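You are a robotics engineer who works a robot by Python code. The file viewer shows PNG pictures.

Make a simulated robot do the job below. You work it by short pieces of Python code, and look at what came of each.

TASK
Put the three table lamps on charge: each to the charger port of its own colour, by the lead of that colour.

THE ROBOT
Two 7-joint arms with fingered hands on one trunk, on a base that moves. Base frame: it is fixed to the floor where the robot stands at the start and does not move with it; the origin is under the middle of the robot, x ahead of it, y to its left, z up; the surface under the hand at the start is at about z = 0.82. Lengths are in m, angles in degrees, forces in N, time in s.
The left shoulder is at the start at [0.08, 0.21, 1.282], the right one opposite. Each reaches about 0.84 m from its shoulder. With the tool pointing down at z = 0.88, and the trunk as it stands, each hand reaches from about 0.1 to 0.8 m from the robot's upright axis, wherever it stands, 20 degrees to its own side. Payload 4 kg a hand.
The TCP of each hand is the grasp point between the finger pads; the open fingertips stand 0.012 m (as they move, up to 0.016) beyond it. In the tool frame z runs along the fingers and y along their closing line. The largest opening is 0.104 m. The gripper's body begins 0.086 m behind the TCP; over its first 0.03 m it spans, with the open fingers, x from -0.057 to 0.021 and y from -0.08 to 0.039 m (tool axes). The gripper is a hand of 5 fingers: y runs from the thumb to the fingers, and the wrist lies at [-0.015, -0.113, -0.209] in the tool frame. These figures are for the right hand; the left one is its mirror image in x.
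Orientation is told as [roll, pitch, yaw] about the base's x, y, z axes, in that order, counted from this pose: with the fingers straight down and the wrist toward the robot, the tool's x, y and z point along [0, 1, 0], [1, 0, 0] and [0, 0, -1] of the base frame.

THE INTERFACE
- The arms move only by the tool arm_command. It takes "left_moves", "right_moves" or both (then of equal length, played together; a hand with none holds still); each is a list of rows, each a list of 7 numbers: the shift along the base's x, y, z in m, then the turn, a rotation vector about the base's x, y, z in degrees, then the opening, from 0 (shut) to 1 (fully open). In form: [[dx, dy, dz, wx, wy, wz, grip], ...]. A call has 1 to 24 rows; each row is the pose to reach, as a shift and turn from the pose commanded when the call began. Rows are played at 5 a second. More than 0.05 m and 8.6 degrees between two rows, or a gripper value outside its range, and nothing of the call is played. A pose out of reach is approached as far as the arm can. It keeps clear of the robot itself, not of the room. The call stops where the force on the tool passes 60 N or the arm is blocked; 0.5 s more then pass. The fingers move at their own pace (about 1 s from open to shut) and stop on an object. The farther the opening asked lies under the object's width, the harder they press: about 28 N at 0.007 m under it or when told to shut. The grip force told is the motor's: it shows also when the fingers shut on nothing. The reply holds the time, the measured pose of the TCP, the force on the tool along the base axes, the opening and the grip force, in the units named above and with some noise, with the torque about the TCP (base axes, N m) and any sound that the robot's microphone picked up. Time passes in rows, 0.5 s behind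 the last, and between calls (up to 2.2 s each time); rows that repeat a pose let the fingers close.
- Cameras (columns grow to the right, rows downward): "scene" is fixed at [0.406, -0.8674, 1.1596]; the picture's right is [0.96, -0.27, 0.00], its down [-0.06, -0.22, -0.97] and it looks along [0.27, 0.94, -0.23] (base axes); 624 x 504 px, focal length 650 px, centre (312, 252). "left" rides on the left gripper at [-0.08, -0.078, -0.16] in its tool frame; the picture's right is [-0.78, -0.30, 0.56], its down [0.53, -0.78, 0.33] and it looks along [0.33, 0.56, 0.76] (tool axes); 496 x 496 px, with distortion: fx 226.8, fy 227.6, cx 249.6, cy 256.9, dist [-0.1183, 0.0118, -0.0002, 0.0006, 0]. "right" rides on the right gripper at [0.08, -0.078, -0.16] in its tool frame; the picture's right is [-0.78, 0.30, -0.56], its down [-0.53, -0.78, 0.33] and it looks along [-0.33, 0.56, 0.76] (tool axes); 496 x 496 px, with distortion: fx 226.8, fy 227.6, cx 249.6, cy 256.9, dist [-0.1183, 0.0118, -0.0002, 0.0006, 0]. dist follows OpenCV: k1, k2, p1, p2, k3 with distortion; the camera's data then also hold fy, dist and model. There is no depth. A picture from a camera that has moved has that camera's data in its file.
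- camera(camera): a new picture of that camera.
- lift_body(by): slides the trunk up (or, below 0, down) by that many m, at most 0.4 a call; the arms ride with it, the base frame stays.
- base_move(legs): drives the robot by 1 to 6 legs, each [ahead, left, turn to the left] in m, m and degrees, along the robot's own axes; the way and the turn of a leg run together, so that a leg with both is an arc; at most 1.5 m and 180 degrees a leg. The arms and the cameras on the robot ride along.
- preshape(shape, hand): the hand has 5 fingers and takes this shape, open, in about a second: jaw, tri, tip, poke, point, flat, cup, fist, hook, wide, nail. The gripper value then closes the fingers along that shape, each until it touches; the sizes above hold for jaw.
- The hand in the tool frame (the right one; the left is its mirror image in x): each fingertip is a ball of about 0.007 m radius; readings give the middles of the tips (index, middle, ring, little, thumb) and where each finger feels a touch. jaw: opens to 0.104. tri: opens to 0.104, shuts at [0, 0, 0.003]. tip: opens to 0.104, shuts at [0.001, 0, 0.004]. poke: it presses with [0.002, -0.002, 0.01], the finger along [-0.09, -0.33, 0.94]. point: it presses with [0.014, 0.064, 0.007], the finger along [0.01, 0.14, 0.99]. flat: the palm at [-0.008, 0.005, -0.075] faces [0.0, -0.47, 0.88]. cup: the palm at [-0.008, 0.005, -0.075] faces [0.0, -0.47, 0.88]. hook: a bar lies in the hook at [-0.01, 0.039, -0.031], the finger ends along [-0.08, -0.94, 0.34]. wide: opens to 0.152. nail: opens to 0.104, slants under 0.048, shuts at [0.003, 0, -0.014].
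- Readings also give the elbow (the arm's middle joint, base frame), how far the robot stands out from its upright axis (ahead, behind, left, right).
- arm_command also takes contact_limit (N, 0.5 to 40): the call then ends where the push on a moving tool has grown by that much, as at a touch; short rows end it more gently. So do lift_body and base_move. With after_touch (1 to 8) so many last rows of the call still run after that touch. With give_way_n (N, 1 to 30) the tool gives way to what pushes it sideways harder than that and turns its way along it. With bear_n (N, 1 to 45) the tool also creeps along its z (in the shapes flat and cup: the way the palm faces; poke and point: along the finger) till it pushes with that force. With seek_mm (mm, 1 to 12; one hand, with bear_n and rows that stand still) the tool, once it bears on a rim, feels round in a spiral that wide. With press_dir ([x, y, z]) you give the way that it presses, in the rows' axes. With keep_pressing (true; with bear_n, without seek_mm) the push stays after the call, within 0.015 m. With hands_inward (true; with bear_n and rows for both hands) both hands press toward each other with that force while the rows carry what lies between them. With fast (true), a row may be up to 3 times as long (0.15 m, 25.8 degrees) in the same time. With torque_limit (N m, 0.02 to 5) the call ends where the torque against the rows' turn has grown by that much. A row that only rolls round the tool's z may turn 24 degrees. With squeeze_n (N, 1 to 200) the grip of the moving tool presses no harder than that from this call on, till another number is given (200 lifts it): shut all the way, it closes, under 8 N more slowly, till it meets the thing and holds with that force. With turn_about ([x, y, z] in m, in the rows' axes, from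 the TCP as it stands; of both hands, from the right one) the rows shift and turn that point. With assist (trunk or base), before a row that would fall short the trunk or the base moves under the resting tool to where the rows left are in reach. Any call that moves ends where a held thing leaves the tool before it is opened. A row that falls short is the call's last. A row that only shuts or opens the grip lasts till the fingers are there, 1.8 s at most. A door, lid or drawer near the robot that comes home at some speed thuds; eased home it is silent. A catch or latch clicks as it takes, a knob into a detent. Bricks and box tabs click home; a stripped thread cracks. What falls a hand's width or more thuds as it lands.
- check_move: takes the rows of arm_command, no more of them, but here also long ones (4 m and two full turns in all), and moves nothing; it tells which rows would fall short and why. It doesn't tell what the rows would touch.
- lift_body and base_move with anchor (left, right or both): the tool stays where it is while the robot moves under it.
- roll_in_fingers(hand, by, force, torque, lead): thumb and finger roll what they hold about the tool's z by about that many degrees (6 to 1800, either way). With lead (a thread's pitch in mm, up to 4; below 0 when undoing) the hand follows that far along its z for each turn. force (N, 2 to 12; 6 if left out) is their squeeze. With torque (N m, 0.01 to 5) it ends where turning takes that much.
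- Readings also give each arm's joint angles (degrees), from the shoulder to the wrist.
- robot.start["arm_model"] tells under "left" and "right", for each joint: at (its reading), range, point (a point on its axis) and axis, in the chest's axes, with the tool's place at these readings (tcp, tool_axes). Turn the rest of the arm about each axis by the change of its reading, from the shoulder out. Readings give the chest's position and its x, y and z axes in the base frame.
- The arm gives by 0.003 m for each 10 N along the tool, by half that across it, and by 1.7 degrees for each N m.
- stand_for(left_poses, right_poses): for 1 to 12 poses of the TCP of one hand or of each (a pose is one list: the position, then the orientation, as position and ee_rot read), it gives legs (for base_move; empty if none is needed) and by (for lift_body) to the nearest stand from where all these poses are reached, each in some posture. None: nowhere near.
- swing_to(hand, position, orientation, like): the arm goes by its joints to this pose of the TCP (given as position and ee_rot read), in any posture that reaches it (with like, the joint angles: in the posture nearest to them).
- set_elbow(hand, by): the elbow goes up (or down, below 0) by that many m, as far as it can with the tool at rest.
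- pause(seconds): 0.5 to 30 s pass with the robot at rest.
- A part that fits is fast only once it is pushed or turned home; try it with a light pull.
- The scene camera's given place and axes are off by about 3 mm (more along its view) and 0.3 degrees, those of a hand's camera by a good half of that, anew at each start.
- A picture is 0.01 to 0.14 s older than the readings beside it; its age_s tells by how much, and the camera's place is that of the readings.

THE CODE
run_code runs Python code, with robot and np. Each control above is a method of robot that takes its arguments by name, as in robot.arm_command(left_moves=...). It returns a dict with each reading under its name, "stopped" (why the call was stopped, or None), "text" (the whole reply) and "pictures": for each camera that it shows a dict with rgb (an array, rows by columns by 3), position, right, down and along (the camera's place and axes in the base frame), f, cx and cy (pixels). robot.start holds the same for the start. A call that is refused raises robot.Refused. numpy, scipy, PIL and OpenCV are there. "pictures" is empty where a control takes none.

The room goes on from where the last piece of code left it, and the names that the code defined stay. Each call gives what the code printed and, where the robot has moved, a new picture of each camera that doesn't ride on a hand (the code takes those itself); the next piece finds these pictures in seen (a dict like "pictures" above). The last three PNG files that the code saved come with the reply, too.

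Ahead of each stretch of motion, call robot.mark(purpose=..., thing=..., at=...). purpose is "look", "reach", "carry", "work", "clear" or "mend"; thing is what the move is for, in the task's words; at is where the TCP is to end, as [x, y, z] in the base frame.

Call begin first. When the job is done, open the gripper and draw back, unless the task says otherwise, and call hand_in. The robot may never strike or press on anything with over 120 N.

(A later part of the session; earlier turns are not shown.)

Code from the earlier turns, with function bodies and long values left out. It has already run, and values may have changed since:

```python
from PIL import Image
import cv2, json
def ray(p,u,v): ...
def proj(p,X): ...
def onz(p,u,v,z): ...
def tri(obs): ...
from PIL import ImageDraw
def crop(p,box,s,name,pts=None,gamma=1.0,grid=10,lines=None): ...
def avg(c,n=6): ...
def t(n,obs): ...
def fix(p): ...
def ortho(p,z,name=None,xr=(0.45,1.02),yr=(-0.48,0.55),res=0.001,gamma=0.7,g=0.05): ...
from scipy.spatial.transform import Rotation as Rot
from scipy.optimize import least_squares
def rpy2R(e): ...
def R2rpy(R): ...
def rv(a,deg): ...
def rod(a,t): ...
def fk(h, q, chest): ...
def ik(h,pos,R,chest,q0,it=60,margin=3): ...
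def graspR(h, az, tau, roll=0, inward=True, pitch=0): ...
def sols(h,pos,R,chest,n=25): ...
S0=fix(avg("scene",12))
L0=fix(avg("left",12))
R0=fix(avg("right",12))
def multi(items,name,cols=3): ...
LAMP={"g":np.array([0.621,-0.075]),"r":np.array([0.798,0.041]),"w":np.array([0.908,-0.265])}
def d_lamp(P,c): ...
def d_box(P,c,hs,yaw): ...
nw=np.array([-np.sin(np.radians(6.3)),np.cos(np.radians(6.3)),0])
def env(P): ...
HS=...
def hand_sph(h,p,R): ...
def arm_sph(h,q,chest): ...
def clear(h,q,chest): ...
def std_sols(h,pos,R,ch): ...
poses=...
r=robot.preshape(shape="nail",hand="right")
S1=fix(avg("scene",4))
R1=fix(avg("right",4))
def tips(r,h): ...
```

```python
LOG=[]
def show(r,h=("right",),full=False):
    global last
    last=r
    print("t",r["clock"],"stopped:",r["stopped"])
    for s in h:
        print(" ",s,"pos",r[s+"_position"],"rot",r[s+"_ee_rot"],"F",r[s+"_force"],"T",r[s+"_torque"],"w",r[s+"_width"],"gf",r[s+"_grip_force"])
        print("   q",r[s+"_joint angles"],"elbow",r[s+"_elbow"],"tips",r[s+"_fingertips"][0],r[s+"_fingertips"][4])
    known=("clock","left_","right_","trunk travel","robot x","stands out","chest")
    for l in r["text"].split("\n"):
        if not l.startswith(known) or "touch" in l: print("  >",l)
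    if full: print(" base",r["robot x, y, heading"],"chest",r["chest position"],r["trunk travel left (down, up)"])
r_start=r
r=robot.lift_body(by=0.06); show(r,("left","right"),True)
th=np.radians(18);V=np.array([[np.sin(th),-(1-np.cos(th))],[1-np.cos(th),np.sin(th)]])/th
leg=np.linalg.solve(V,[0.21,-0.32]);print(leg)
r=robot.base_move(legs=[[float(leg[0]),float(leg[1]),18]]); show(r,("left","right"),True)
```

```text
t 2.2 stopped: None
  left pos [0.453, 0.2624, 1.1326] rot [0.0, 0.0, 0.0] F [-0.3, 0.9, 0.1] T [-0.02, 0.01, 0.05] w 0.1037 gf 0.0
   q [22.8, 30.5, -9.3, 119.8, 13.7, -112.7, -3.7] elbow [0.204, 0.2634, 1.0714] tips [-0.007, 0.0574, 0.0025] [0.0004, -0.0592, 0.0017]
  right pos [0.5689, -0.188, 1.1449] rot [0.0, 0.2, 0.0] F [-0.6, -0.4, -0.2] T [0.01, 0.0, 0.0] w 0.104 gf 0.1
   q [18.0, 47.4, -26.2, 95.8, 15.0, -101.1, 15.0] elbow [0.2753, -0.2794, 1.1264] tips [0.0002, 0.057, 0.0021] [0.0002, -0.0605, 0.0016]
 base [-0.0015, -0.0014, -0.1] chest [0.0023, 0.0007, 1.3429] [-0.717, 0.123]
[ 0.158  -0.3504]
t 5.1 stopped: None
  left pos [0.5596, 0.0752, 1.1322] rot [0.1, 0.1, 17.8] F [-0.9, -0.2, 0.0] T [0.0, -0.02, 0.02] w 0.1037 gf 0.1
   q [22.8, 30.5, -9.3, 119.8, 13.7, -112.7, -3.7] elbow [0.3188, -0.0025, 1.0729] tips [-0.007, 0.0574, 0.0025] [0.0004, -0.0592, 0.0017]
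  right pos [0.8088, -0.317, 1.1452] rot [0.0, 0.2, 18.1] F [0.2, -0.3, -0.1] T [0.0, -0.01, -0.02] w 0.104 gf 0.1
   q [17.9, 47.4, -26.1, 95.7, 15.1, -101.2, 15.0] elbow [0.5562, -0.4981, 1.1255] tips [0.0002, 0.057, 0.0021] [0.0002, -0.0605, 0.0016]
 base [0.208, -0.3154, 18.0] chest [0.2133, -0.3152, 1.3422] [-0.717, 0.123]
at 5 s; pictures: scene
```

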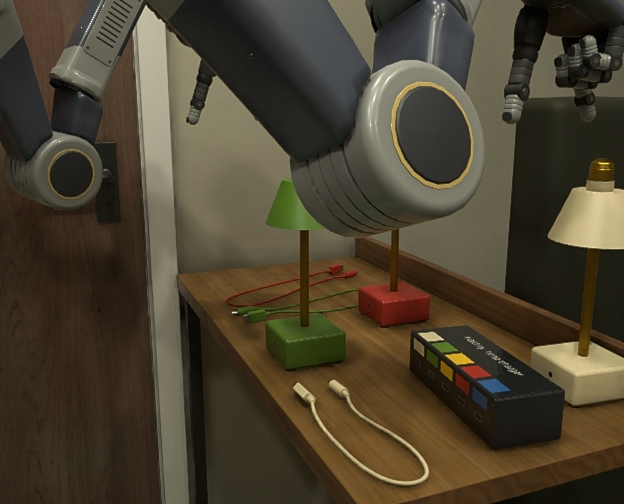

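```python
S2=fix(avg("scene",6));L2=fix(avg("left",6));R2=fix(avg("right",6)); r2=last
crop(R2,(0,0,496,496),2,"a.png",gamma=0.7,grid=20)
crop(L2,(0,0,496,496),2,"b.png",gamma=0.7,grid=20)
multi([(S2,(490,90,620,135),9,dict(pts=proj(S2,tips(r2,"right")),gamma=0.6)),(S2,(170,90,300,135),9,dict(pts=proj(S2,tips(r2,"left")),gamma=0.6)),(S2,(280,370,410,415),9)],"c.png",1)
```

```text
at 5 s; pictures: a.png, b.png, c.png
```

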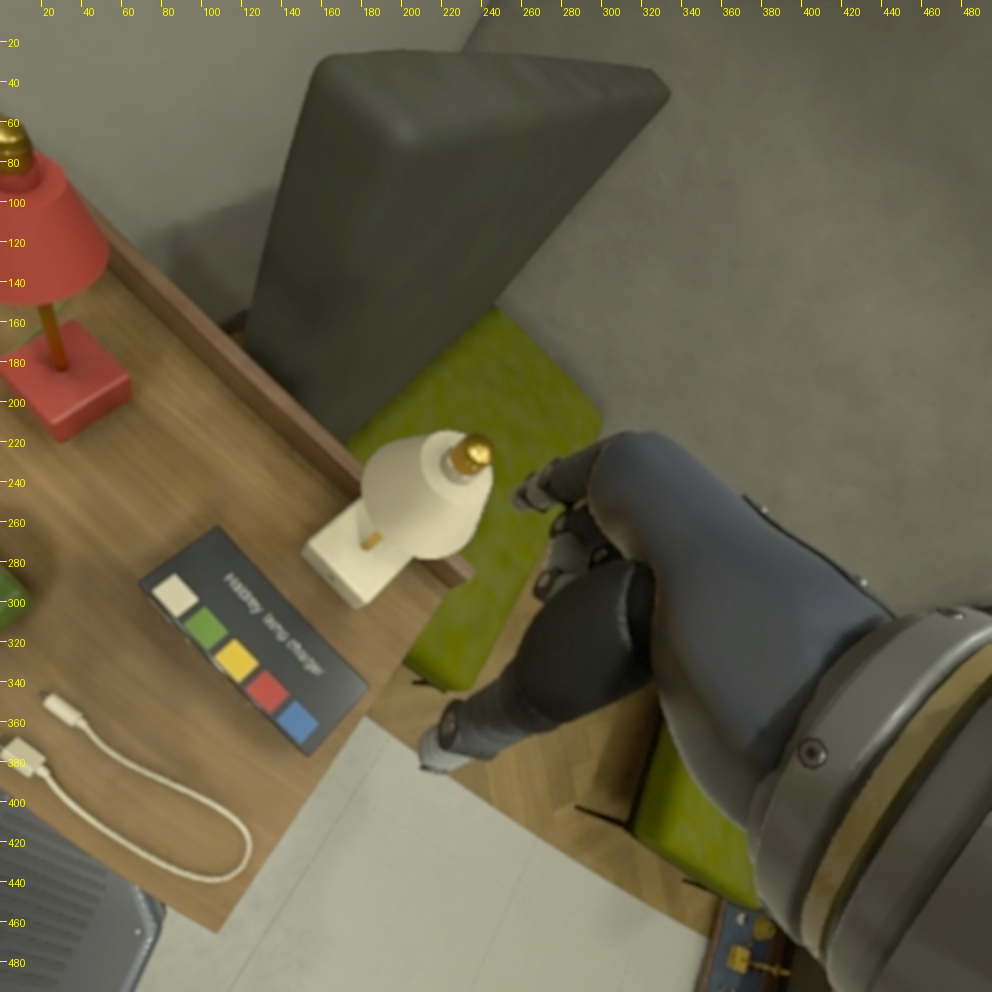

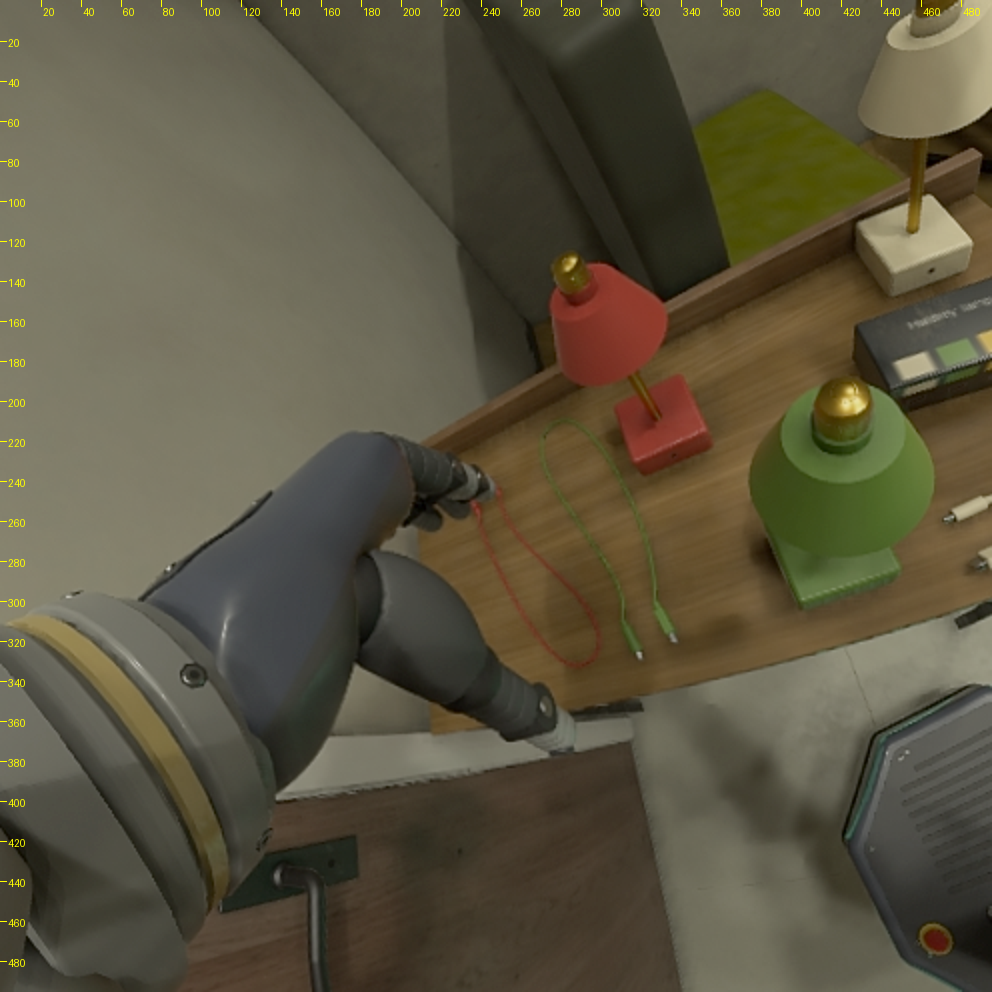

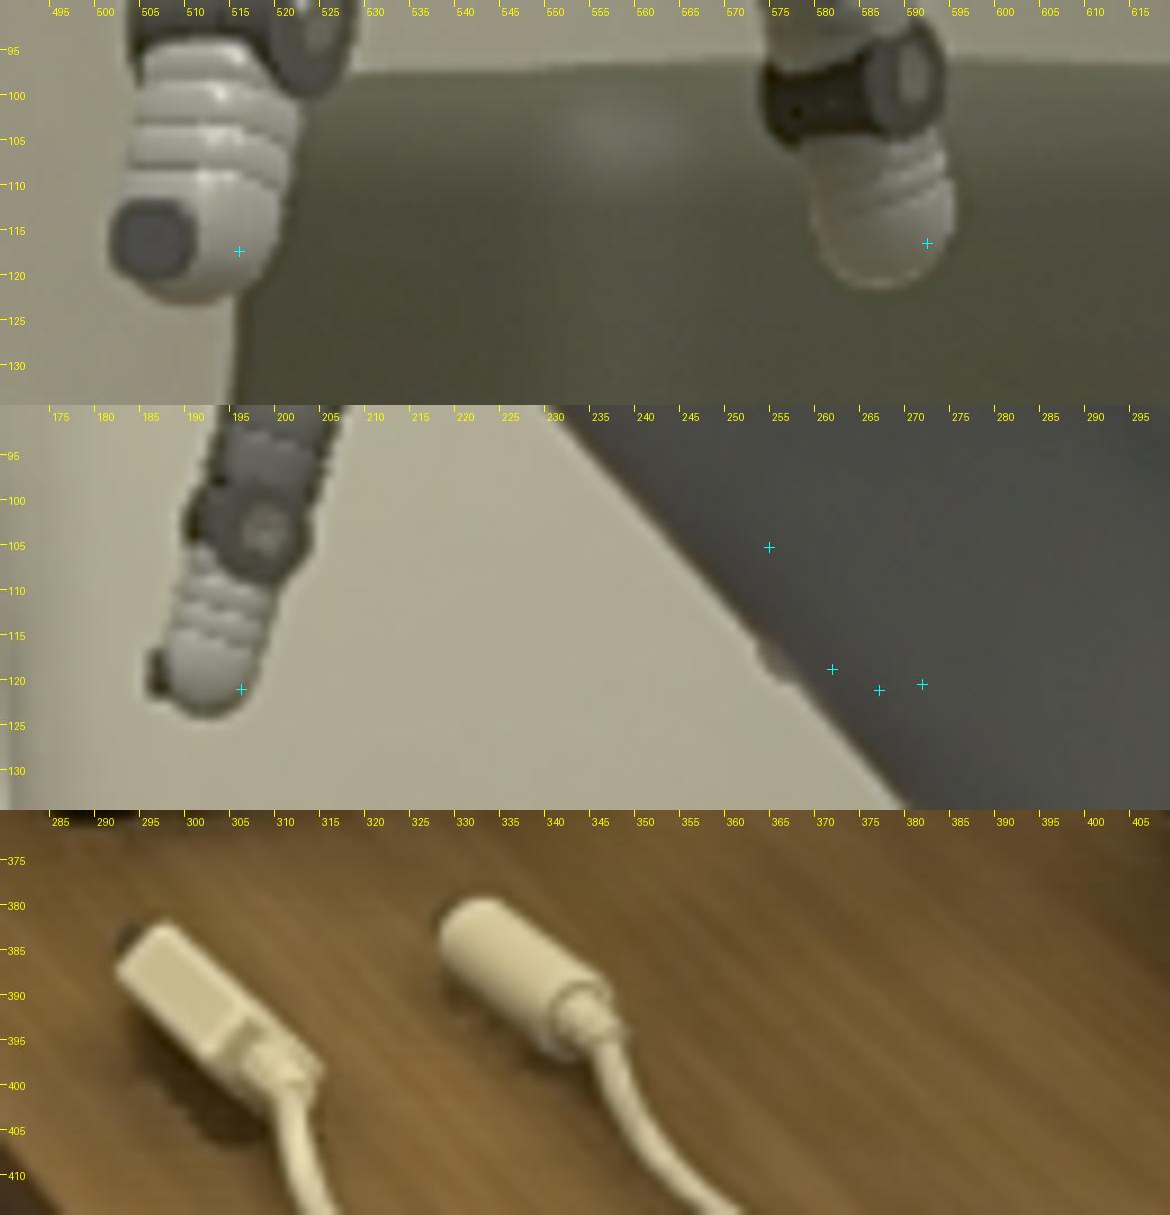

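```python
from scipy import ndimage as ndi
def blob(p,u,v,rad=14,dark=False):
    # sub-pixel centroid of the patch of like colour around (u,v)
    s=4;u0,v0=int(round(u))-rad,int(round(v))-rad
    H,W=p["rgb"].shape[:2]
    a=cv2.copyMakeBorder(p["rgb"],40,40,40,40,cv2.BORDER_REPLICATE)[v0+40:v0+40+2*rad+1,u0+40:u0+40+2*rad+1].astype(np.float32)
    a=cv2.resize(a,None,fx=s,fy=s,interpolation=cv2.INTER_CUBIC)
    ci=(int((v-v0+0.5)*s),int((u-u0+0.5)*s))
    if dark:
        g=a.mean(2); gs=ndi.gaussian_filter(g,2); w=gs[ci[0]-10:ci[0]+11,ci[1]-10:ci[1]+11]; k=np.unravel_index(w.argmin(),w.shape); ci=(ci[0]-10+k[0],ci[1]-10+k[1])
        bg=np.median(g[max(ci[0]-16,0):ci[0]+17,max(ci[1]-16,0):ci[1]+17]); m=g<(bg+gs[ci])/2
    else:
        c=a[ci[0]-3:ci[0]+4,ci[1]-3:ci[1]+4].reshape(-1,3).mean(0); bg=np.array([45,45,42.]); d=c-bg
        t=((a-bg)@d)/(d@d); res=np.linalg.norm(a-bg-t[...,None]*d,axis=2)
        m=(t>0.6)&(res<0.3*np.linalg.norm(d)); m=ndi.binary_opening(m,iterations=3)
    lab,n=ndi.label(m); m=lab==lab[ci]
    yy,xx=np.nonzero(m); return (xx.mean()+0.5)/s-0.5+u0,(yy.mean()+0.5)/s-0.5+v0
OBS=[]  # (cam, picture, landmark or point, u, v, sigma)
def add(c,p,l,uv,s=0.5): OBS.append((c,p,l,float(uv[0]),float(uv[1]),s))
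labs=["lab_w","lab_g","lab_y","lab_r","lab_b"]
for l,a,b,c in zip(labs,[(430.7,336),(444.3,346.8),(459,358.5),(475.5,371),(493.7,385.5)],[(218.5,239.5),(232.5,249.3),(246.5,258.7),(259.5,267.7),(272,276)],[(87,297.5),(102.5,313),(118,329.5),(133.5,345.5),(148.5,361)]):
    A,B,C=blob(S0,*a,18),blob(R0,*b),blob(R2,*c,16); print(l,np.round(A,1),np.round(B,1),np.round(C,1))
    add("scene",S0,l,A,0.4);add("right",R0,l,B,0.4);add("right",R2,l,C,0.4)
for c,p,l,uv in [("left",L2,"lab_w",(457,181.5)),("left",L2,"lab_g",(477,175.5))]:
    A=blob(p,*uv);print(l,np.round(A,1));add(c,p,l,A,0.6)
for c,p,l,uv in [("scene",S0,"sock_w",(550,373.7)),("right",R0,"sock_w",(254.7,226.7)),("left",L2,"sock_w",(465,135)),("right",R2,"sock_w",(166,289)),
   ("scene",S0,"sock_r",(368.5,305)),("right",R0,"sock_r",(116,177.7)),("left",L0,"sock_r",(349,140.3)),("left",L2,"sock_r",(338.5,227.5)),
   ("scene",S0,"sock_g",(274,343)),("left",L0,"sock_g",(461.7,152.7))]:
    A=blob(p,*uv,8,True);print(c,l,np.round(A,1));add(c,p,l,A,0.5)
for c,p,l,uv in [("scene",S0,"g_rtip",(231.5,312.3)),("left",L0,"g_rtip",(375.3,231)),("left",L2,"g_rtip",(320,329))]: add(c,p,l,uv,1.0)
tr=tips(r_start,"right");tl=tips(r_start,"left")
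add("scene",S1,tr[4],(224.3,171.0),0.7);add("scene",S1,tr[0],(330.0,168.5),0.7);add("scene",S1,tl[4],(115,152.7),0.7);add("scene",S1,tl[0],(187.3,151.8),0.8)
add("right",R1,tr[4],(218.5,372.5),1.5);add("right",R1,tr[0],(260.5,248.7),1.2);add("left",L0,tl[4],(278.3,365),1.5);add("left",L0,tl[0],(240.5,243.2),1.2);add("left",L0,tl[1],(228.3,252.3),1.2)
tr=tips(r2,"right");tl=tips(r2,"left")
add("scene",S2,tr[4],(511.3,114.6),0.8);add("scene",S2,tr[0],(587.5,114.2),0.8);add("scene",S2,tl[4],(192.7,119.2),0.7)
CAL={c:np.zeros(6) for c in ("scene","left","right")}
def cal(c,p,x=None):
    x=CAL[c] if x is None else x
    M=np.stack([p["right"],p["down"],p["along"]],1); U,_,Vt=np.linalg.svd(M);M=U@Vt
    q=dict(p); q["position"]=np.array(p["position"])+M@x[:3]; M=M@Rot.from_rotvec(x[3:]).as_matrix()
    q["right"],q["down"],q["along"]=M.T; return q
LM={}
def ba(verbose=True):
    names=sorted({o[2] for o in OBS if isinstance(o[2],str)})
    X0=[tri([(o[1],o[3],o[4]) for o in OBS if isinstance(o[2],str) and o[2]==n])[0] for n in names]
    cs=["scene","left","right"]
    sig={"scene":np.r_[0.003,0.003,0.006,np.radians([0.3]*3)],"left":np.r_[[0.002]*3,np.radians([0.2]*3)],"right":np.r_[[0.002]*3,np.radians([0.2]*3)]}
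    def res(x,raw=False):
        C={c:x[6*i:6*i+6] for i,c in enumerate(cs)}; X=x[18:].reshape(-1,3); out=[];cache={}
        for c,p,l,u,v,s in OBS:
            if id(p) not in cache: cache[id(p)]=cal(c,p,C[c])
            P_=X[names.index(l)] if isinstance(l,str) else l
            e=proj(cache[id(p)],P_)[0]-[u,v]; out.append(e if raw else e/s)
        if raw: return np.array(out)
        return np.r_[np.ravel(out),np.concatenate([C[c]/sig[c] for c in cs])]
    s=least_squares(res,np.r_[np.concatenate([CAL[c] for c in cs]),np.ravel(X0)],x_scale=0.001,loss="soft_l1",f_scale=2)
    for i,c in enumerate(cs): CAL[c]=s.x[6*i:6*i+6]; print(c,(CAL[c][:3]*1000).round(1),np.degrees(CAL[c][3:]).round(2))
    for n,X in zip(names,s.x[18:].reshape(-1,3)): LM[n]=X; print(n,X)
    E=res(s.x,True); print("rms",np.sqrt((E**2).mean()))
    if verbose:
        for o,e in zip(OBS,E):
            if np.abs(e).max()>0.9: print("  ",o[0],o[2],(round(o[3]),round(o[4])),e.round(1))
ba()
```

```text
lab_w [430.4 336.2] [218.6 239.9] [ 87.3 297.4]
lab_g [444.  346.9] [232.9 249.7] [102.6 313.8]
lab_y [459.  358.5] [246.6 259.2] [117.7 329.9]
lab_r [475.3 371.3] [259.6 268.1] [133.1 345.5]
lab_b [493.4 385.4] [272.  276.8] [148.6 360.6]
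lab_w [457.2 182.6]
lab_g [479.1 176.2]
scene sock_w [549.9 374. ]
right sock_w [254.7 226.9]
left sock_w [465.2 134.9]
right sock_w [161.4 293.3]
scene sock_r [368.6 305.1]
right sock_r [115.8 178.2]
left sock_r [349.  140.6]
left sock_r [336.4 227.3]
scene sock_g [273.9 343. ]
left sock_g [461.8 153.1]
scene [3.  1.8 0.7] [-0.11  0.17  0.03]
left [ 0.9  0.2 -2.8] [0.1  0.11 0.04]
right [-0.7 -1.   2.1] [0.12 0.05 0.1 ]
g_rtip [0.5591 0.1119 0.8266]
lab_b [ 0.7516 -0.3371  0.8771]
lab_g [ 0.7523 -0.2293  0.8771]
lab_r [ 0.752  -0.3009  0.877 ]
lab_w [ 0.7526 -0.1932  0.8771]
lab_y [ 0.7522 -0.265   0.877 ]
sock_g [ 0.5837 -0.0802  0.8441]
sock_r [0.7601 0.0341 0.8446]
sock_w [ 0.8689 -0.2683  0.8456]
rms 0.7741419101637
   right sock_w (161, 293) [ 3.6 -4. ]
   scene [ 0.6259 -0.187   1.0812] (330, 168) [0.3 1.5]
   right [ 0.5101 -0.1868  1.0829] (218, 372) [-0.6 -1.7]
   right [ 0.6259 -0.187   1.0812] (260, 249) [-0.9  1.6]
   left [0.3965 0.2632 1.0705] (278, 365) [-0.8  1.7]
at 5 s; pictures: none, as the robot has not moved
```

```python
OBS[:]=[o for o in OBS if not(o[1] is R2 and isinstance(o[2],str) and o[2]=="sock_w")]
ba()
def plugR(az,pitch=0,roll=0):
    # columns: a (to the tip), w (wide), n (thin); pitch>0 = nose up
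    return Rot.from_euler("ZYX",[az,-pitch,roll],degrees=True).as_matrix()
DIM=dict(L=0.026,W=0.0155,T=0.0085,D=0.011,tl=0.0095,sr=0.007)
def parts(kind,dm=None):
    d=dm or DIM; L=d["L"]; t=np.linspace(0,2*np.pi,24,endpoint=False)
    def cyl(x0,x1,r): return np.array([[x,r*np.cos(k),r*np.sin(k)] for x in (x0,x1) for k in t])
    def box(x0,x1,w,h): return np.array([[x,sy*w/2,sz*h/2] for x in (x0,x1) for sy,sz in ((1,1),(-1,1),(-1,-1),(1,-1))])
    if kind=="round": return [cyl(-L/2,L/2,d["D"]/2),cyl(L/2,L/2+d["tl"],0.00275),cyl(-L/2-d["sr"],-L/2,0.0033)]
    return [box(-L/2,L/2,d["W"],d["T"]),box(L/2,L/2+d["tl"],0.012,0.0045),cyl(-L/2-d["sr"],-L/2,0.0033)]
from scipy.spatial import ConvexHull
def wire(p,kind,c,R):
    out=[]
    for i,V in enumerate(parts(kind)):
        uv=proj(p,c+V@R.T); h=ConvexHull(uv).vertices; out.append(uv[np.r_[h,h[0]]])
        n=len(V)//2
        if i==0: out+= [uv[np.r_[0:n,0]],uv[np.r_[n:2*n,n]]]
    return out
def view(items,name,half=20,s=14,cols=3,gamma=0.8):
    L=[]
    for p,c,lines in items:
        u,v=proj(p,c)[0].round().astype(int); L.append((p,(int(u-half),int(v-half),int(u+half),int(v+half)),s,dict(lines=lines,gamma=gamma)))
    multi(L,name,cols)
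cS0,cR0,cR2,cL2,cL0=cal("scene",S0),cal("right",R0),cal("right",R2),cal("left",L2),cal("left",L0)
wr,e=tri([(cS0,337.7,388),(cR0,186.5,298.3),(cR2,30.5,355),(cL2,485,254)]);print(wr,e)
wf,e=tri([(cS0,304,392.5),(cR0,180.3,321),(cR2,12,378)]);print(wf,e)
view([(p,wr,wire(p,"round",wr,plugR(98))) for p in (cS0,cR0,cR2)]+[(p,wf,wire(p,"flat",wf,plugR(96,0,50))) for p in (cS0,cR0,cR2)],"a.png",half=16)
```

```text
scene [2.4 2.  0.3] [-0.1   0.21  0.01]
left [ 1.1  0.2 -2.6] [ 0.08  0.07 -0.  ]
right [-0.7 -1.   2.2] [0.14 0.01 0.09]
g_rtip [0.5593 0.1121 0.8264]
lab_b [ 0.7518 -0.3369  0.8768]
lab_g [ 0.7524 -0.2291  0.8769]
lab_r [ 0.7521 -0.3007  0.8767]
lab_w [ 0.7528 -0.1929  0.8769]
lab_y [ 0.7523 -0.2648  0.8768]
sock_g [ 0.584  -0.0798  0.8438]
sock_r [0.7605 0.0346 0.8443]
sock_w [ 0.8706 -0.2675  0.845 ]
rms 0.49437623287613996
   scene [ 0.6259 -0.187   1.0812] (330, 168) [0.3 1.4]
   right [ 0.5101 -0.1868  1.0829] (218, 372) [-0.5 -1.5]
   right [ 0.6259 -0.187   1.0812] (260, 249) [-0.7  1.7]
   left [0.3965 0.2632 1.0705] (278, 365) [-0.8  1.8]
   left [0.5131 0.2558 1.0697] (240, 243) [ 1.  -0.1]
[ 0.6328 -0.1992  0.8275] [0.3, 0.4, 0.7, 0.2]
[ 0.59   -0.2069  0.8302] [0.5, 0.7, 0.8]
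at 5 s; pictures: a.png
```

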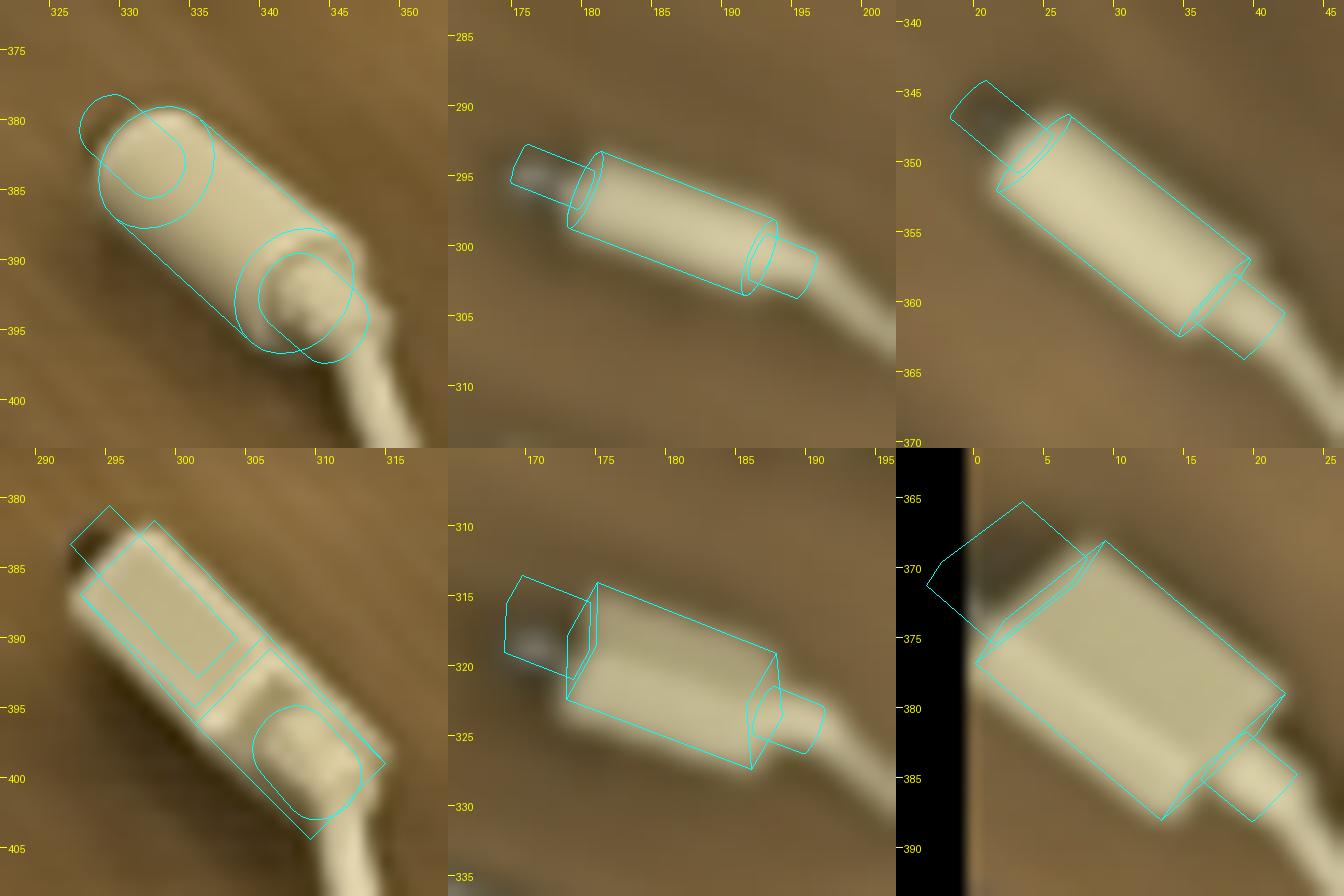

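```python
ZT=0.8215
a=ortho(cR2,0.877,None,xr=(0.70,0.98),yr=(-0.39,-0.13),res=0.0004,g=0.02)
b=ortho(cR2,0.864,None,xr=(0.70,0.98),yr=(-0.39,-0.13),res=0.0004,g=0.02)
c=ortho(cS0,0.877,None,xr=(0.70,0.98),yr=(-0.39,-0.13),res=0.0004,g=0.02)
d=ortho(cS0,0.864,None,xr=(0.70,0.98),yr=(-0.39,-0.13),res=0.0004,g=0.02)
M=Image.new("RGB",(a.width*2,a.height*2))
for i,im in enumerate((a,b,c,d)): M.paste(im,((i%2)*a.width,(i//2)*a.height))
M.save("a.png")
def facev(p,o,az,name=None,w=0.11,z0=0.815,z1=0.885,res=0.00018,gamma=0.6):
    # straightened view of an upright face through o whose inward normal has azimuth az
    l=np.array([-np.sin(np.radians(az)),np.cos(np.radians(az)),0]); ss=np.arange(w,-w,-res); zs=np.arange(z1,z0,-res)
    Z,Sx=np.meshgrid(zs,ss,indexing="ij"); pts=np.array([o[0],o[1],0])+Sx.ravel()[:,None]*l+Z.ravel()[:,None]*[0,0,1]
    uv=proj(p,pts).astype(np.float32); im=cv2.remap(p["rgb"],uv[:,0].reshape(Z.shape),uv[:,1].reshape(Z.shape),cv2.INTER_CUBIC)
    im=Image.fromarray(((im/255.)**gamma*255).astype(np.uint8)); d=ImageDraw.Draw(im)
    for s_ in np.arange(-round(w,2),w,0.01): u=(w-s_)/res; d.line([u,0,u,6],fill=(255,255,0)); d.text((u-14,8),f"{o[1]+s_*l[1]:.3f}",fill=(255,255,0))
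    for z in np.arange(np.ceil(z0*100)/100,z1,0.01): v=(z1-z)/res; d.line([0,v,6,v],fill=(255,255,0)); d.text((8,v-5),f"{z:.2f}",fill=(255,255,0))
    if name: im.save(name)
    return im
facev(cS0,(0.7385,-0.265),0,"b.png")
```

```text
at 5 s; pictures: a.png, b.png
```

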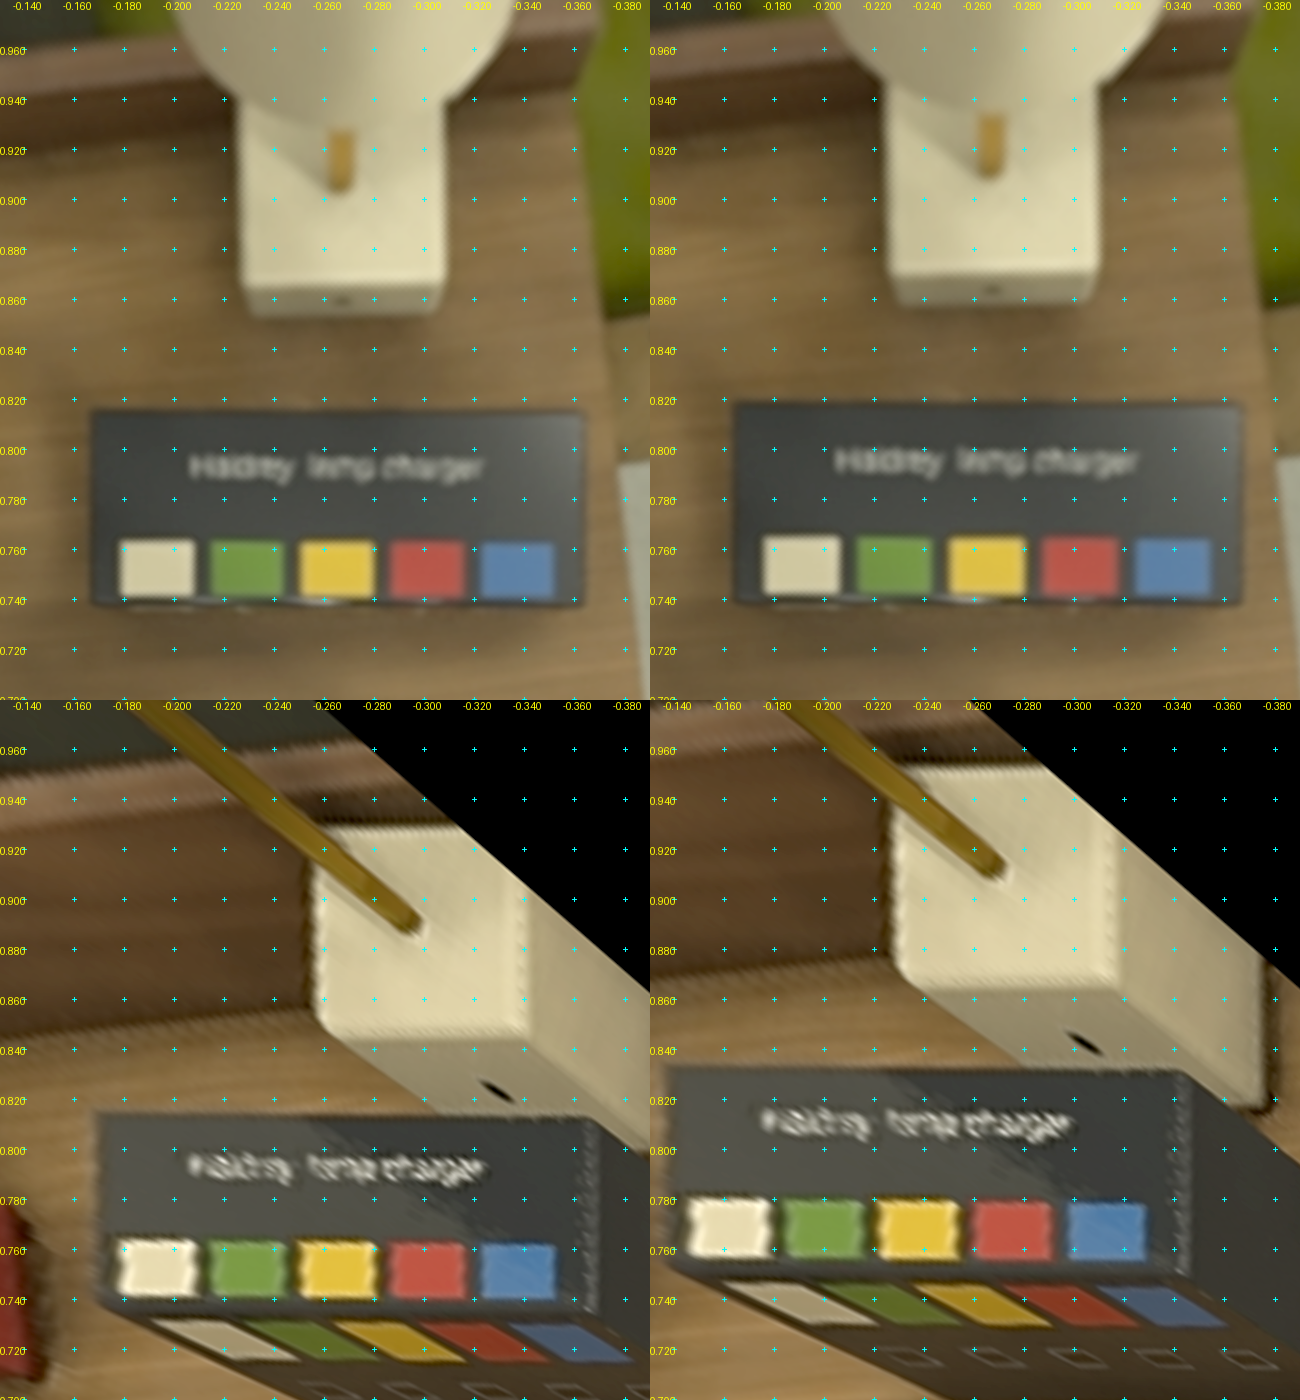

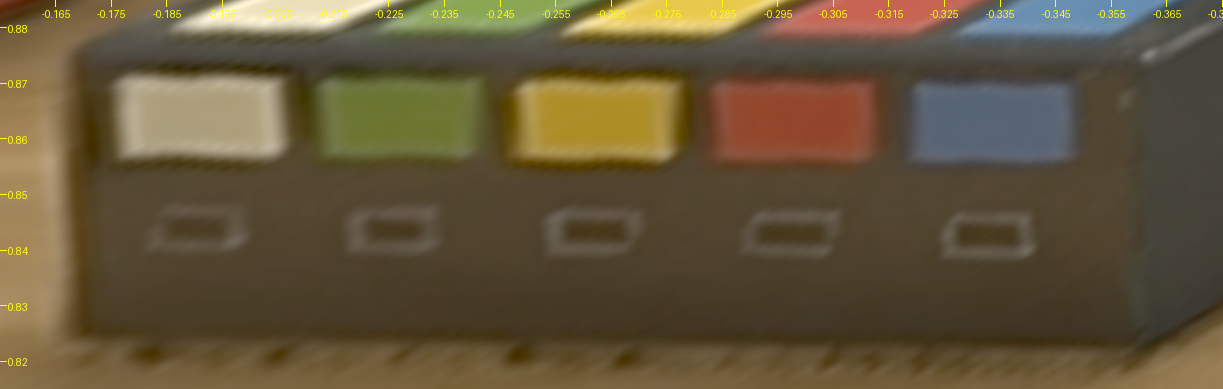

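```python
LAMP={"g":np.array([0.6255,-0.076]),"r":np.array([0.802,0.040]),"w":np.array([0.9125,-0.267])}
def env(P):
    D={"lamp_"+k:d_lamp(P+[0,0,0.004],c) for k,c in LAMP.items()}
    D["wall"]=-(P-np.array([0.49,0.39,0]))@nw
    D["handle"]=d_box(P,(0.315,0.36,1.016),(0.07,0.035,0.015),6.3)
    D["charger"]=d_box(P,(0.776,-0.265,0.85),(0.039,0.099,0.027),0)
    for k,yw in (("g",6),("r",8),("w",1)): D["base_"+k]=d_box(P,(*LAMP[k],0.842),(0.042,0.042,0.021),yw)
    D["table"]=d_box(P,(0.74,0.012,0.8055),(0.2,0.405,0.016),6.3)
    D["rail"]=d_box(P,(0.937,0.034,0.846),(0.01,0.405,0.03),6.3)
    return D
def pose(h,r=None):
    r=r or last; return np.array(r[h+"_position"],float),rpy2R(r[h+"_ee_rot"])
def chest(r=None):
    r=r or last; return (*r["chest position"],r["robot x, y, heading"][2])
def torows(h,path,base=None):
    p0,R0_=base or pose(h)
    return [[*map(float,p-p0),*map(float,Rot.from_matrix(R@R0_.T).as_rotvec(degrees=True)),float(np.clip(g,0,1))] for p,R,g in path]
def steps(h,path):
    p,R=pose(h);out=[]
    for p2,R2_,g in path:
        out.append((np.linalg.norm(p2-p),np.degrees(Rot.from_matrix(R2_@R.T).magnitude())));p,R=p2,R2_
    return np.max(out,0)
def simulate(h,path,ch=None,q=None,every=3):
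    ch=ch or chest(); q=np.array(last[h+"_joint angles"]) if q is None else q; worst=(9,)
    for i,(p,R,g) in enumerate(path):
        q,ok=ik(h,p,R,ch,q); c=clear(h,q,ch); worst=min(worst,c+(i,))
        if i%every==0 or i==len(path)-1 or not ok: print(i,p.round(3),ok,q.round(),fk(h,q,ch)[2][3].round(2),c)
    print("worst",worst); return q
from scipy.interpolate import PchipInterpolator
def ease(n,k=0.25):
    t=np.linspace(0,1,2001); v=np.minimum(1,np.minimum(t/k,(1-t)/k))*0.85+0.15; s=np.cumsum(v); s=(s-s[0])/(s[-1]-s[0])
    return np.interp(np.arange(1,n+1)/n,t,s)
def spline(keys,n,k=0.2):
    # keys: rows [s, values...]
    K=np.array(keys,float); return PchipInterpolator(K[:,0],K[:,1:])(ease(n,k)*K[-1,0])
def gpath(h,keys,n,k=0.2,inward=True):
    # keys: s,x,y,z,az,tau,roll,grip[,pitch]
    return [(v[:3],graspR(h,v[3],v[4],v[5],inward,v[7] if len(v)>7 else 0),v[6]) for v in spline(keys,n,k)]
p0,_=pose("right")
path=gpath("right",[[0,*p0,18.1-90,0,0,1],[0.35,0.715,-0.32,1.06,-12,6,0,0.7],[0.7,0.655,-0.27,0.955,48,15,0,0.35],[1,0.636,-0.218,0.885,99.5,22,0,0.24]],24,0.12)
print(steps("right",path)); simulate("right",path)
print(robot.check_move(right_moves=torows("right",path))["text"])
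```

```text
[0.0188 8.0572]
0 [ 0.804 -0.317  1.142] True [  18.   47.  -26.   96.   16. -100.   13.] [ 0.56 -0.5   1.12] (0.117, 'lamp_w', 'hand')
3 [ 0.77  -0.319  1.116] True [ 24.  40. -28. 101.  27. -98.  -6.] [ 0.53 -0.52  1.1 ] (0.12, 'lamp_w', 'hand')
6 [ 0.733 -0.32   1.082] True [ 29.  33. -30. 103.  39. -97. -30.] [ 0.5  -0.53  1.08] (0.124, 'lamp_w', 'hand')
9 [ 0.703 -0.318  1.044] True [ 33.  28. -33. 101.  48. -98. -55.] [ 0.47 -0.54  1.07] (0.136, 'lamp_w', 'hand')
12 [ 0.676 -0.298  1.   ] True [ 34.  26. -38.  95.  53. -99. -78.] [ 0.46 -0.53  1.07] (0.144, 'lamp_g', 'hand')
15 [ 0.656 -0.272  0.959] True [  31.   27.  -42.   85.   58.  -99. -101.] [ 0.47 -0.53  1.07] (0.101, 'lamp_g', 'hand')
18 [ 0.644 -0.249  0.924] True [  24.   33.  -47.   71.   64. -100. -123.] [ 0.5  -0.52  1.08] (0.081, 'lamp_g', 'hand')
21 [ 0.637 -0.226  0.894] True [  14.   41.  -50.   54.   69. -101. -145.] [ 0.54 -0.49  1.11] (0.074, 'lamp_g', 'hand')
23 [ 0.636 -0.218  0.885] True [  10.   44.  -51.   47.   70. -102. -152.] [ 0.55 -0.48  1.12] (0.071, 'lamp_g', 'hand')
worst (0.071, 'lamp_g', 'hand', 23)
every row is in reach
right fingertips at the last pose, as now bent (base frame): [[0.577, -0.227, 0.884], [0.64, -0.227, 0.932], [0.641, -0.215, 0.946], [0.64, -0.206, 0.957], [0.693, -0.208, 0.884]]
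at 5 s; pictures: scene
```

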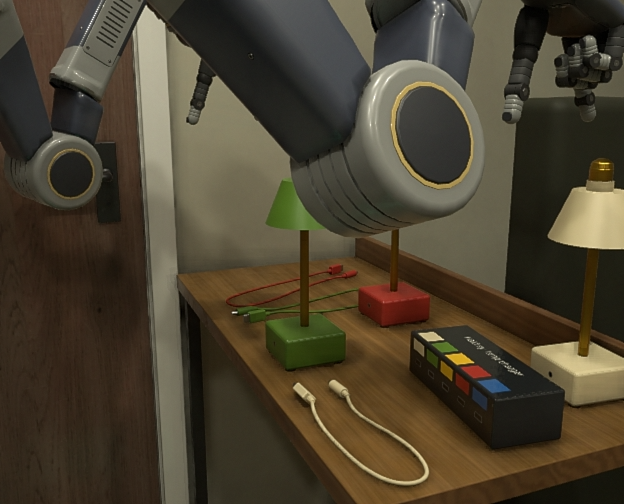

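```python
def go(h,path,**kw):
    r=robot.arm_command(**{h+"_moves":torows(h,path)},**kw); show(r,(h,)); return r
def snap(cams=("scene","right"),n=5):
    return [fix(avg(c,n)) for c in cams]
path=gpath("right",[[0,*p0,18.1-90,0,0,1],[0.35,0.715,-0.32,1.055,-12,6,0,0.7],[0.7,0.655,-0.265,0.94,48,15,0,0.35],[1,0.635,-0.21,0.86,99.5,22,0,0.24]],24,0.12)
r=go("right",path); r3=r; print(r["right_fingertips"], r["chest position"])
S3,R3=snap()
cS3,cR3=cal("scene",S3),cal("right",R3)
crop(R3,(0,0,496,496),2,"a.png",gamma=0.7,grid=20)
tp=tips(r,"right")
multi([(cS3,(280,300,400,420),7,dict(pts=proj(cS3,tp),lines=wire(cS3,"round",wr,plugR(99.5)))),(cR3,(180,230,300,350),7,dict(pts=proj(cR3,tp),lines=wire(cR3,"round",wr,plugR(99.5))+wire(cR3,"flat",wf,plugR(97.5,0,44))))],"b.png",2)
```

```text
t 11.1 stopped: None
  right pos [0.6331, -0.2105, 0.8598] rot [-22.1, 0.1, -170.5] F [0.6, 0.3, 0.3] T [0.01, -0.02, 0.02] w 0.0263 gf 0.1
   q [6.9, 43.2, -49.3, 42.9, 68.3, -98.7, -155.4] elbow [0.5443, -0.466, 1.1138] tips [0.0019, 0.02, -0.0136] [0.0022, -0.0209, -0.0154]
  > right joints allow a turn about the tool's z of: [320.0, -30.0]
[[0.0019, 0.02, -0.0136], [-0.0093, -0.004, -0.0475], [-0.0254, -0.0072, -0.0556], [-0.036, -0.0076, -0.0612], [0.0022, -0.0209, -0.0154]] [0.2115, -0.3135, 1.3409]
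at 11 s; pictures: scene, a.png, b.png
```

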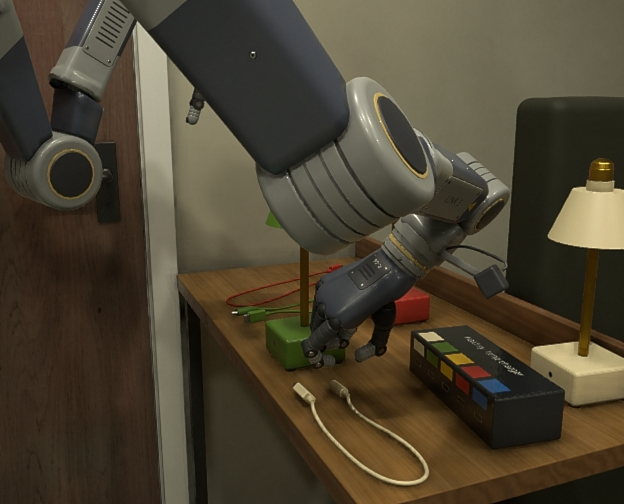

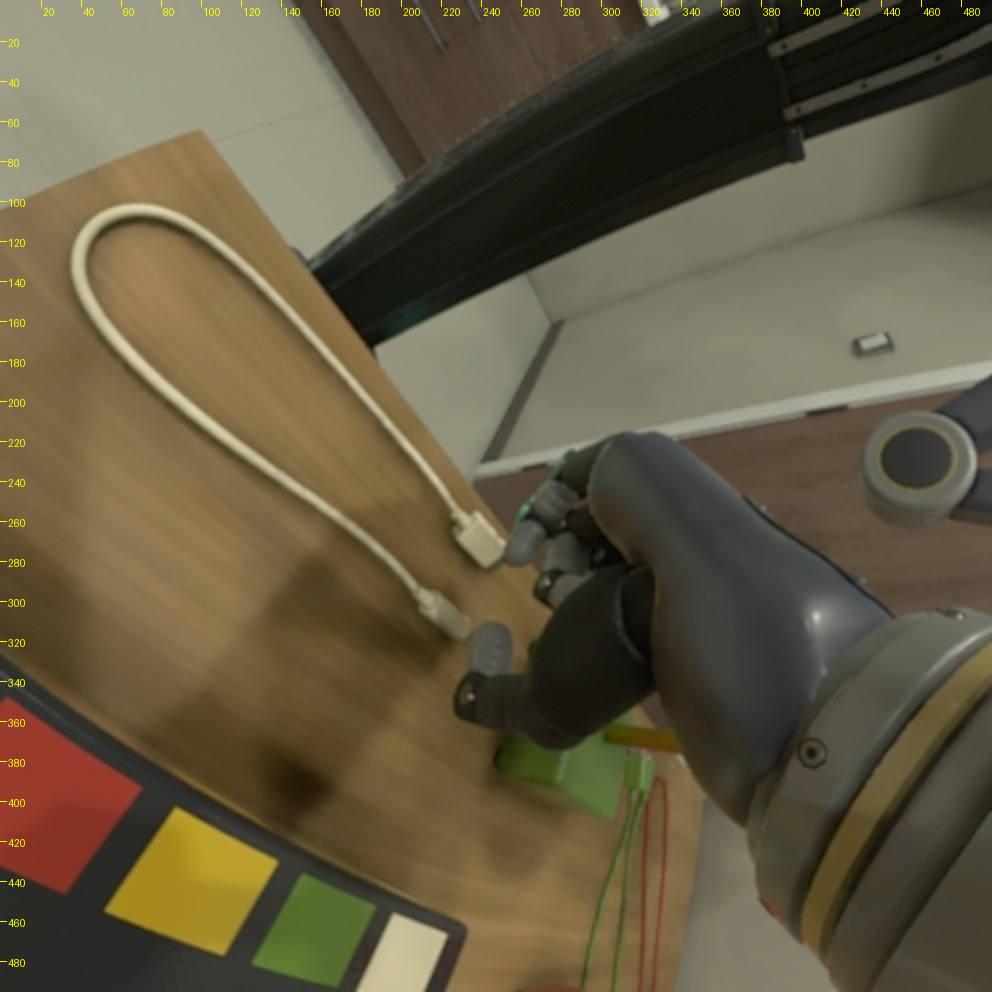

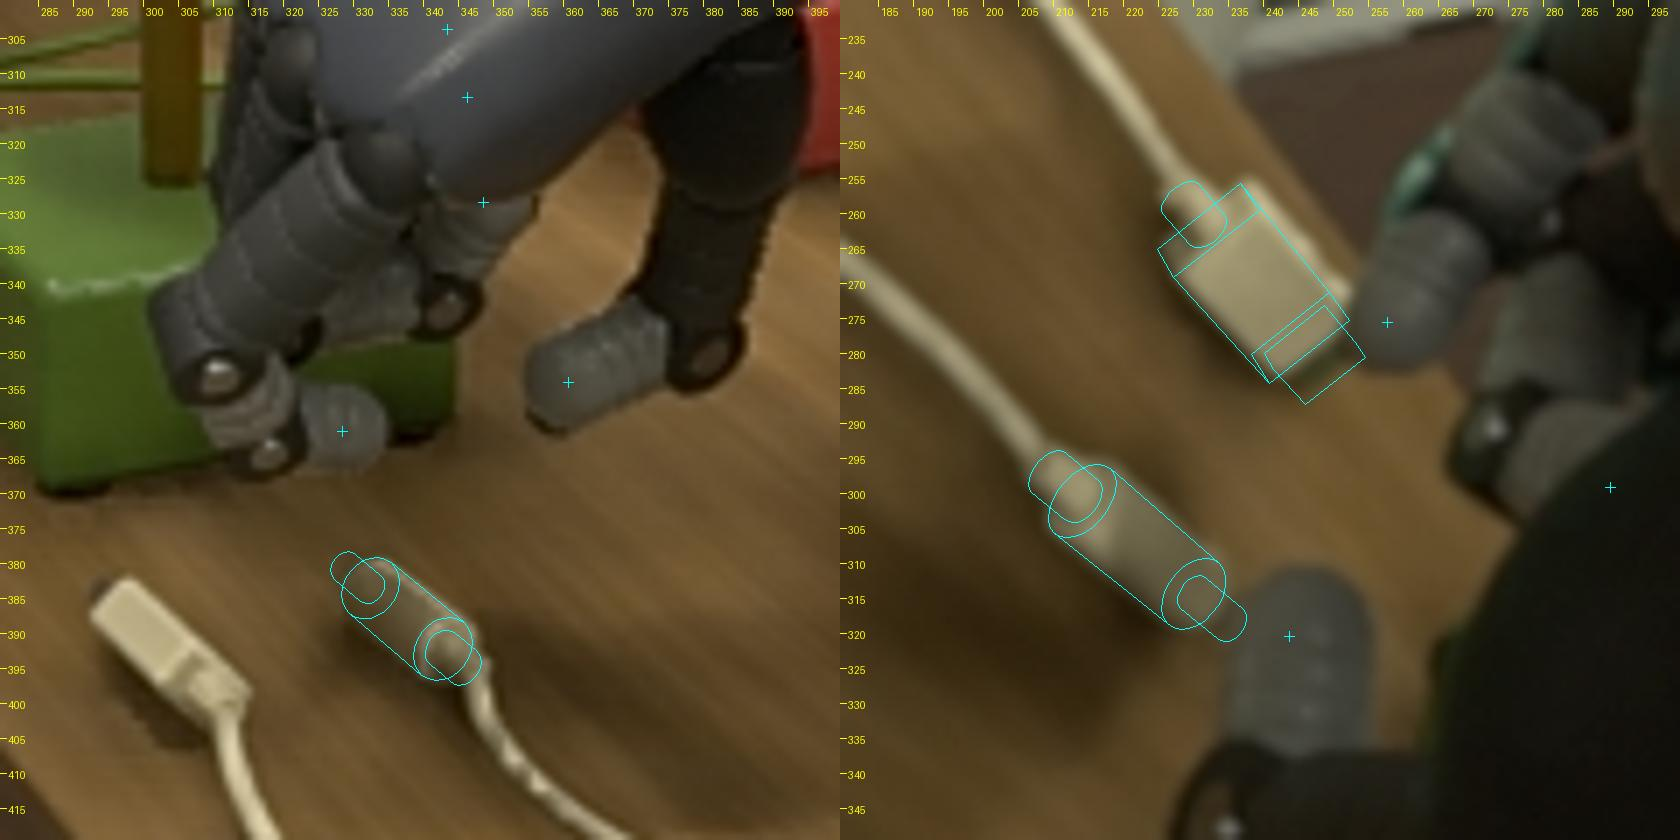

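```python
def pinch(h,r=None):
    r=r or last; f=np.array(r[h+"_fingertips"]); return (f[0]+f[4])/2
def lin(h,p1,R1,g0,g1,n,k=0.25):
    p0,R0_=pose(h); dv=Rot.from_matrix(R1@R0_.T).as_rotvec()
    return [(p0+(p1-p0)*s,Rot.from_rotvec(dv*s).as_matrix()@R0_,g0+(g1-g0)*s) for s in ease(n,k)]
Rg=graspR("right",99.5,22)
tgt=np.array([wr[0]+0.001,wr[1],ZT+0.0075+0.004])-Rg@pinch("right")
print(tgt)
r=go("right",lin("right",tgt,Rg,0.24,0.18,5))
tp=tips(r,"right");print(tp[[0,4]])
S4,R4=snap();cS4,cR4=cal("scene",S4),cal("right",R4)
multi([(cS4,(280,330,390,420),7,dict(pts=proj(cS4,tp[[0,4]]))),(cR4,(200,250,310,340),7,dict(pts=proj(cR4,tp[[0,4]]),lines=wire(cR4,"round",wr,plugR(99.5))))],"b.png",2)
```

```text
[ 0.6321 -0.192   0.8203]
t 12.5 stopped: None
  right pos [0.6327, -0.1909, 0.8207] rot [-22.0, -0.3, -170.5] F [0.3, 0.4, -0.2] T [-0.02, 0.02, 0.0] w 0.0175 gf 0.0
   q [-2.0, 46.2, -47.3, 27.1, 70.2, -92.0, -162.3] elbow [0.5507, -0.432, 1.1257] tips [0.0026, 0.0153, -0.0134] [0.0031, -0.0175, -0.0147]
  > right joints allow a turn about the tool's z of: [160.0, -20.0]
[[ 0.6189 -0.2007  0.8322]
 [ 0.6514 -0.1963  0.8331]]
at 13 s; pictures: scene, b.png
```

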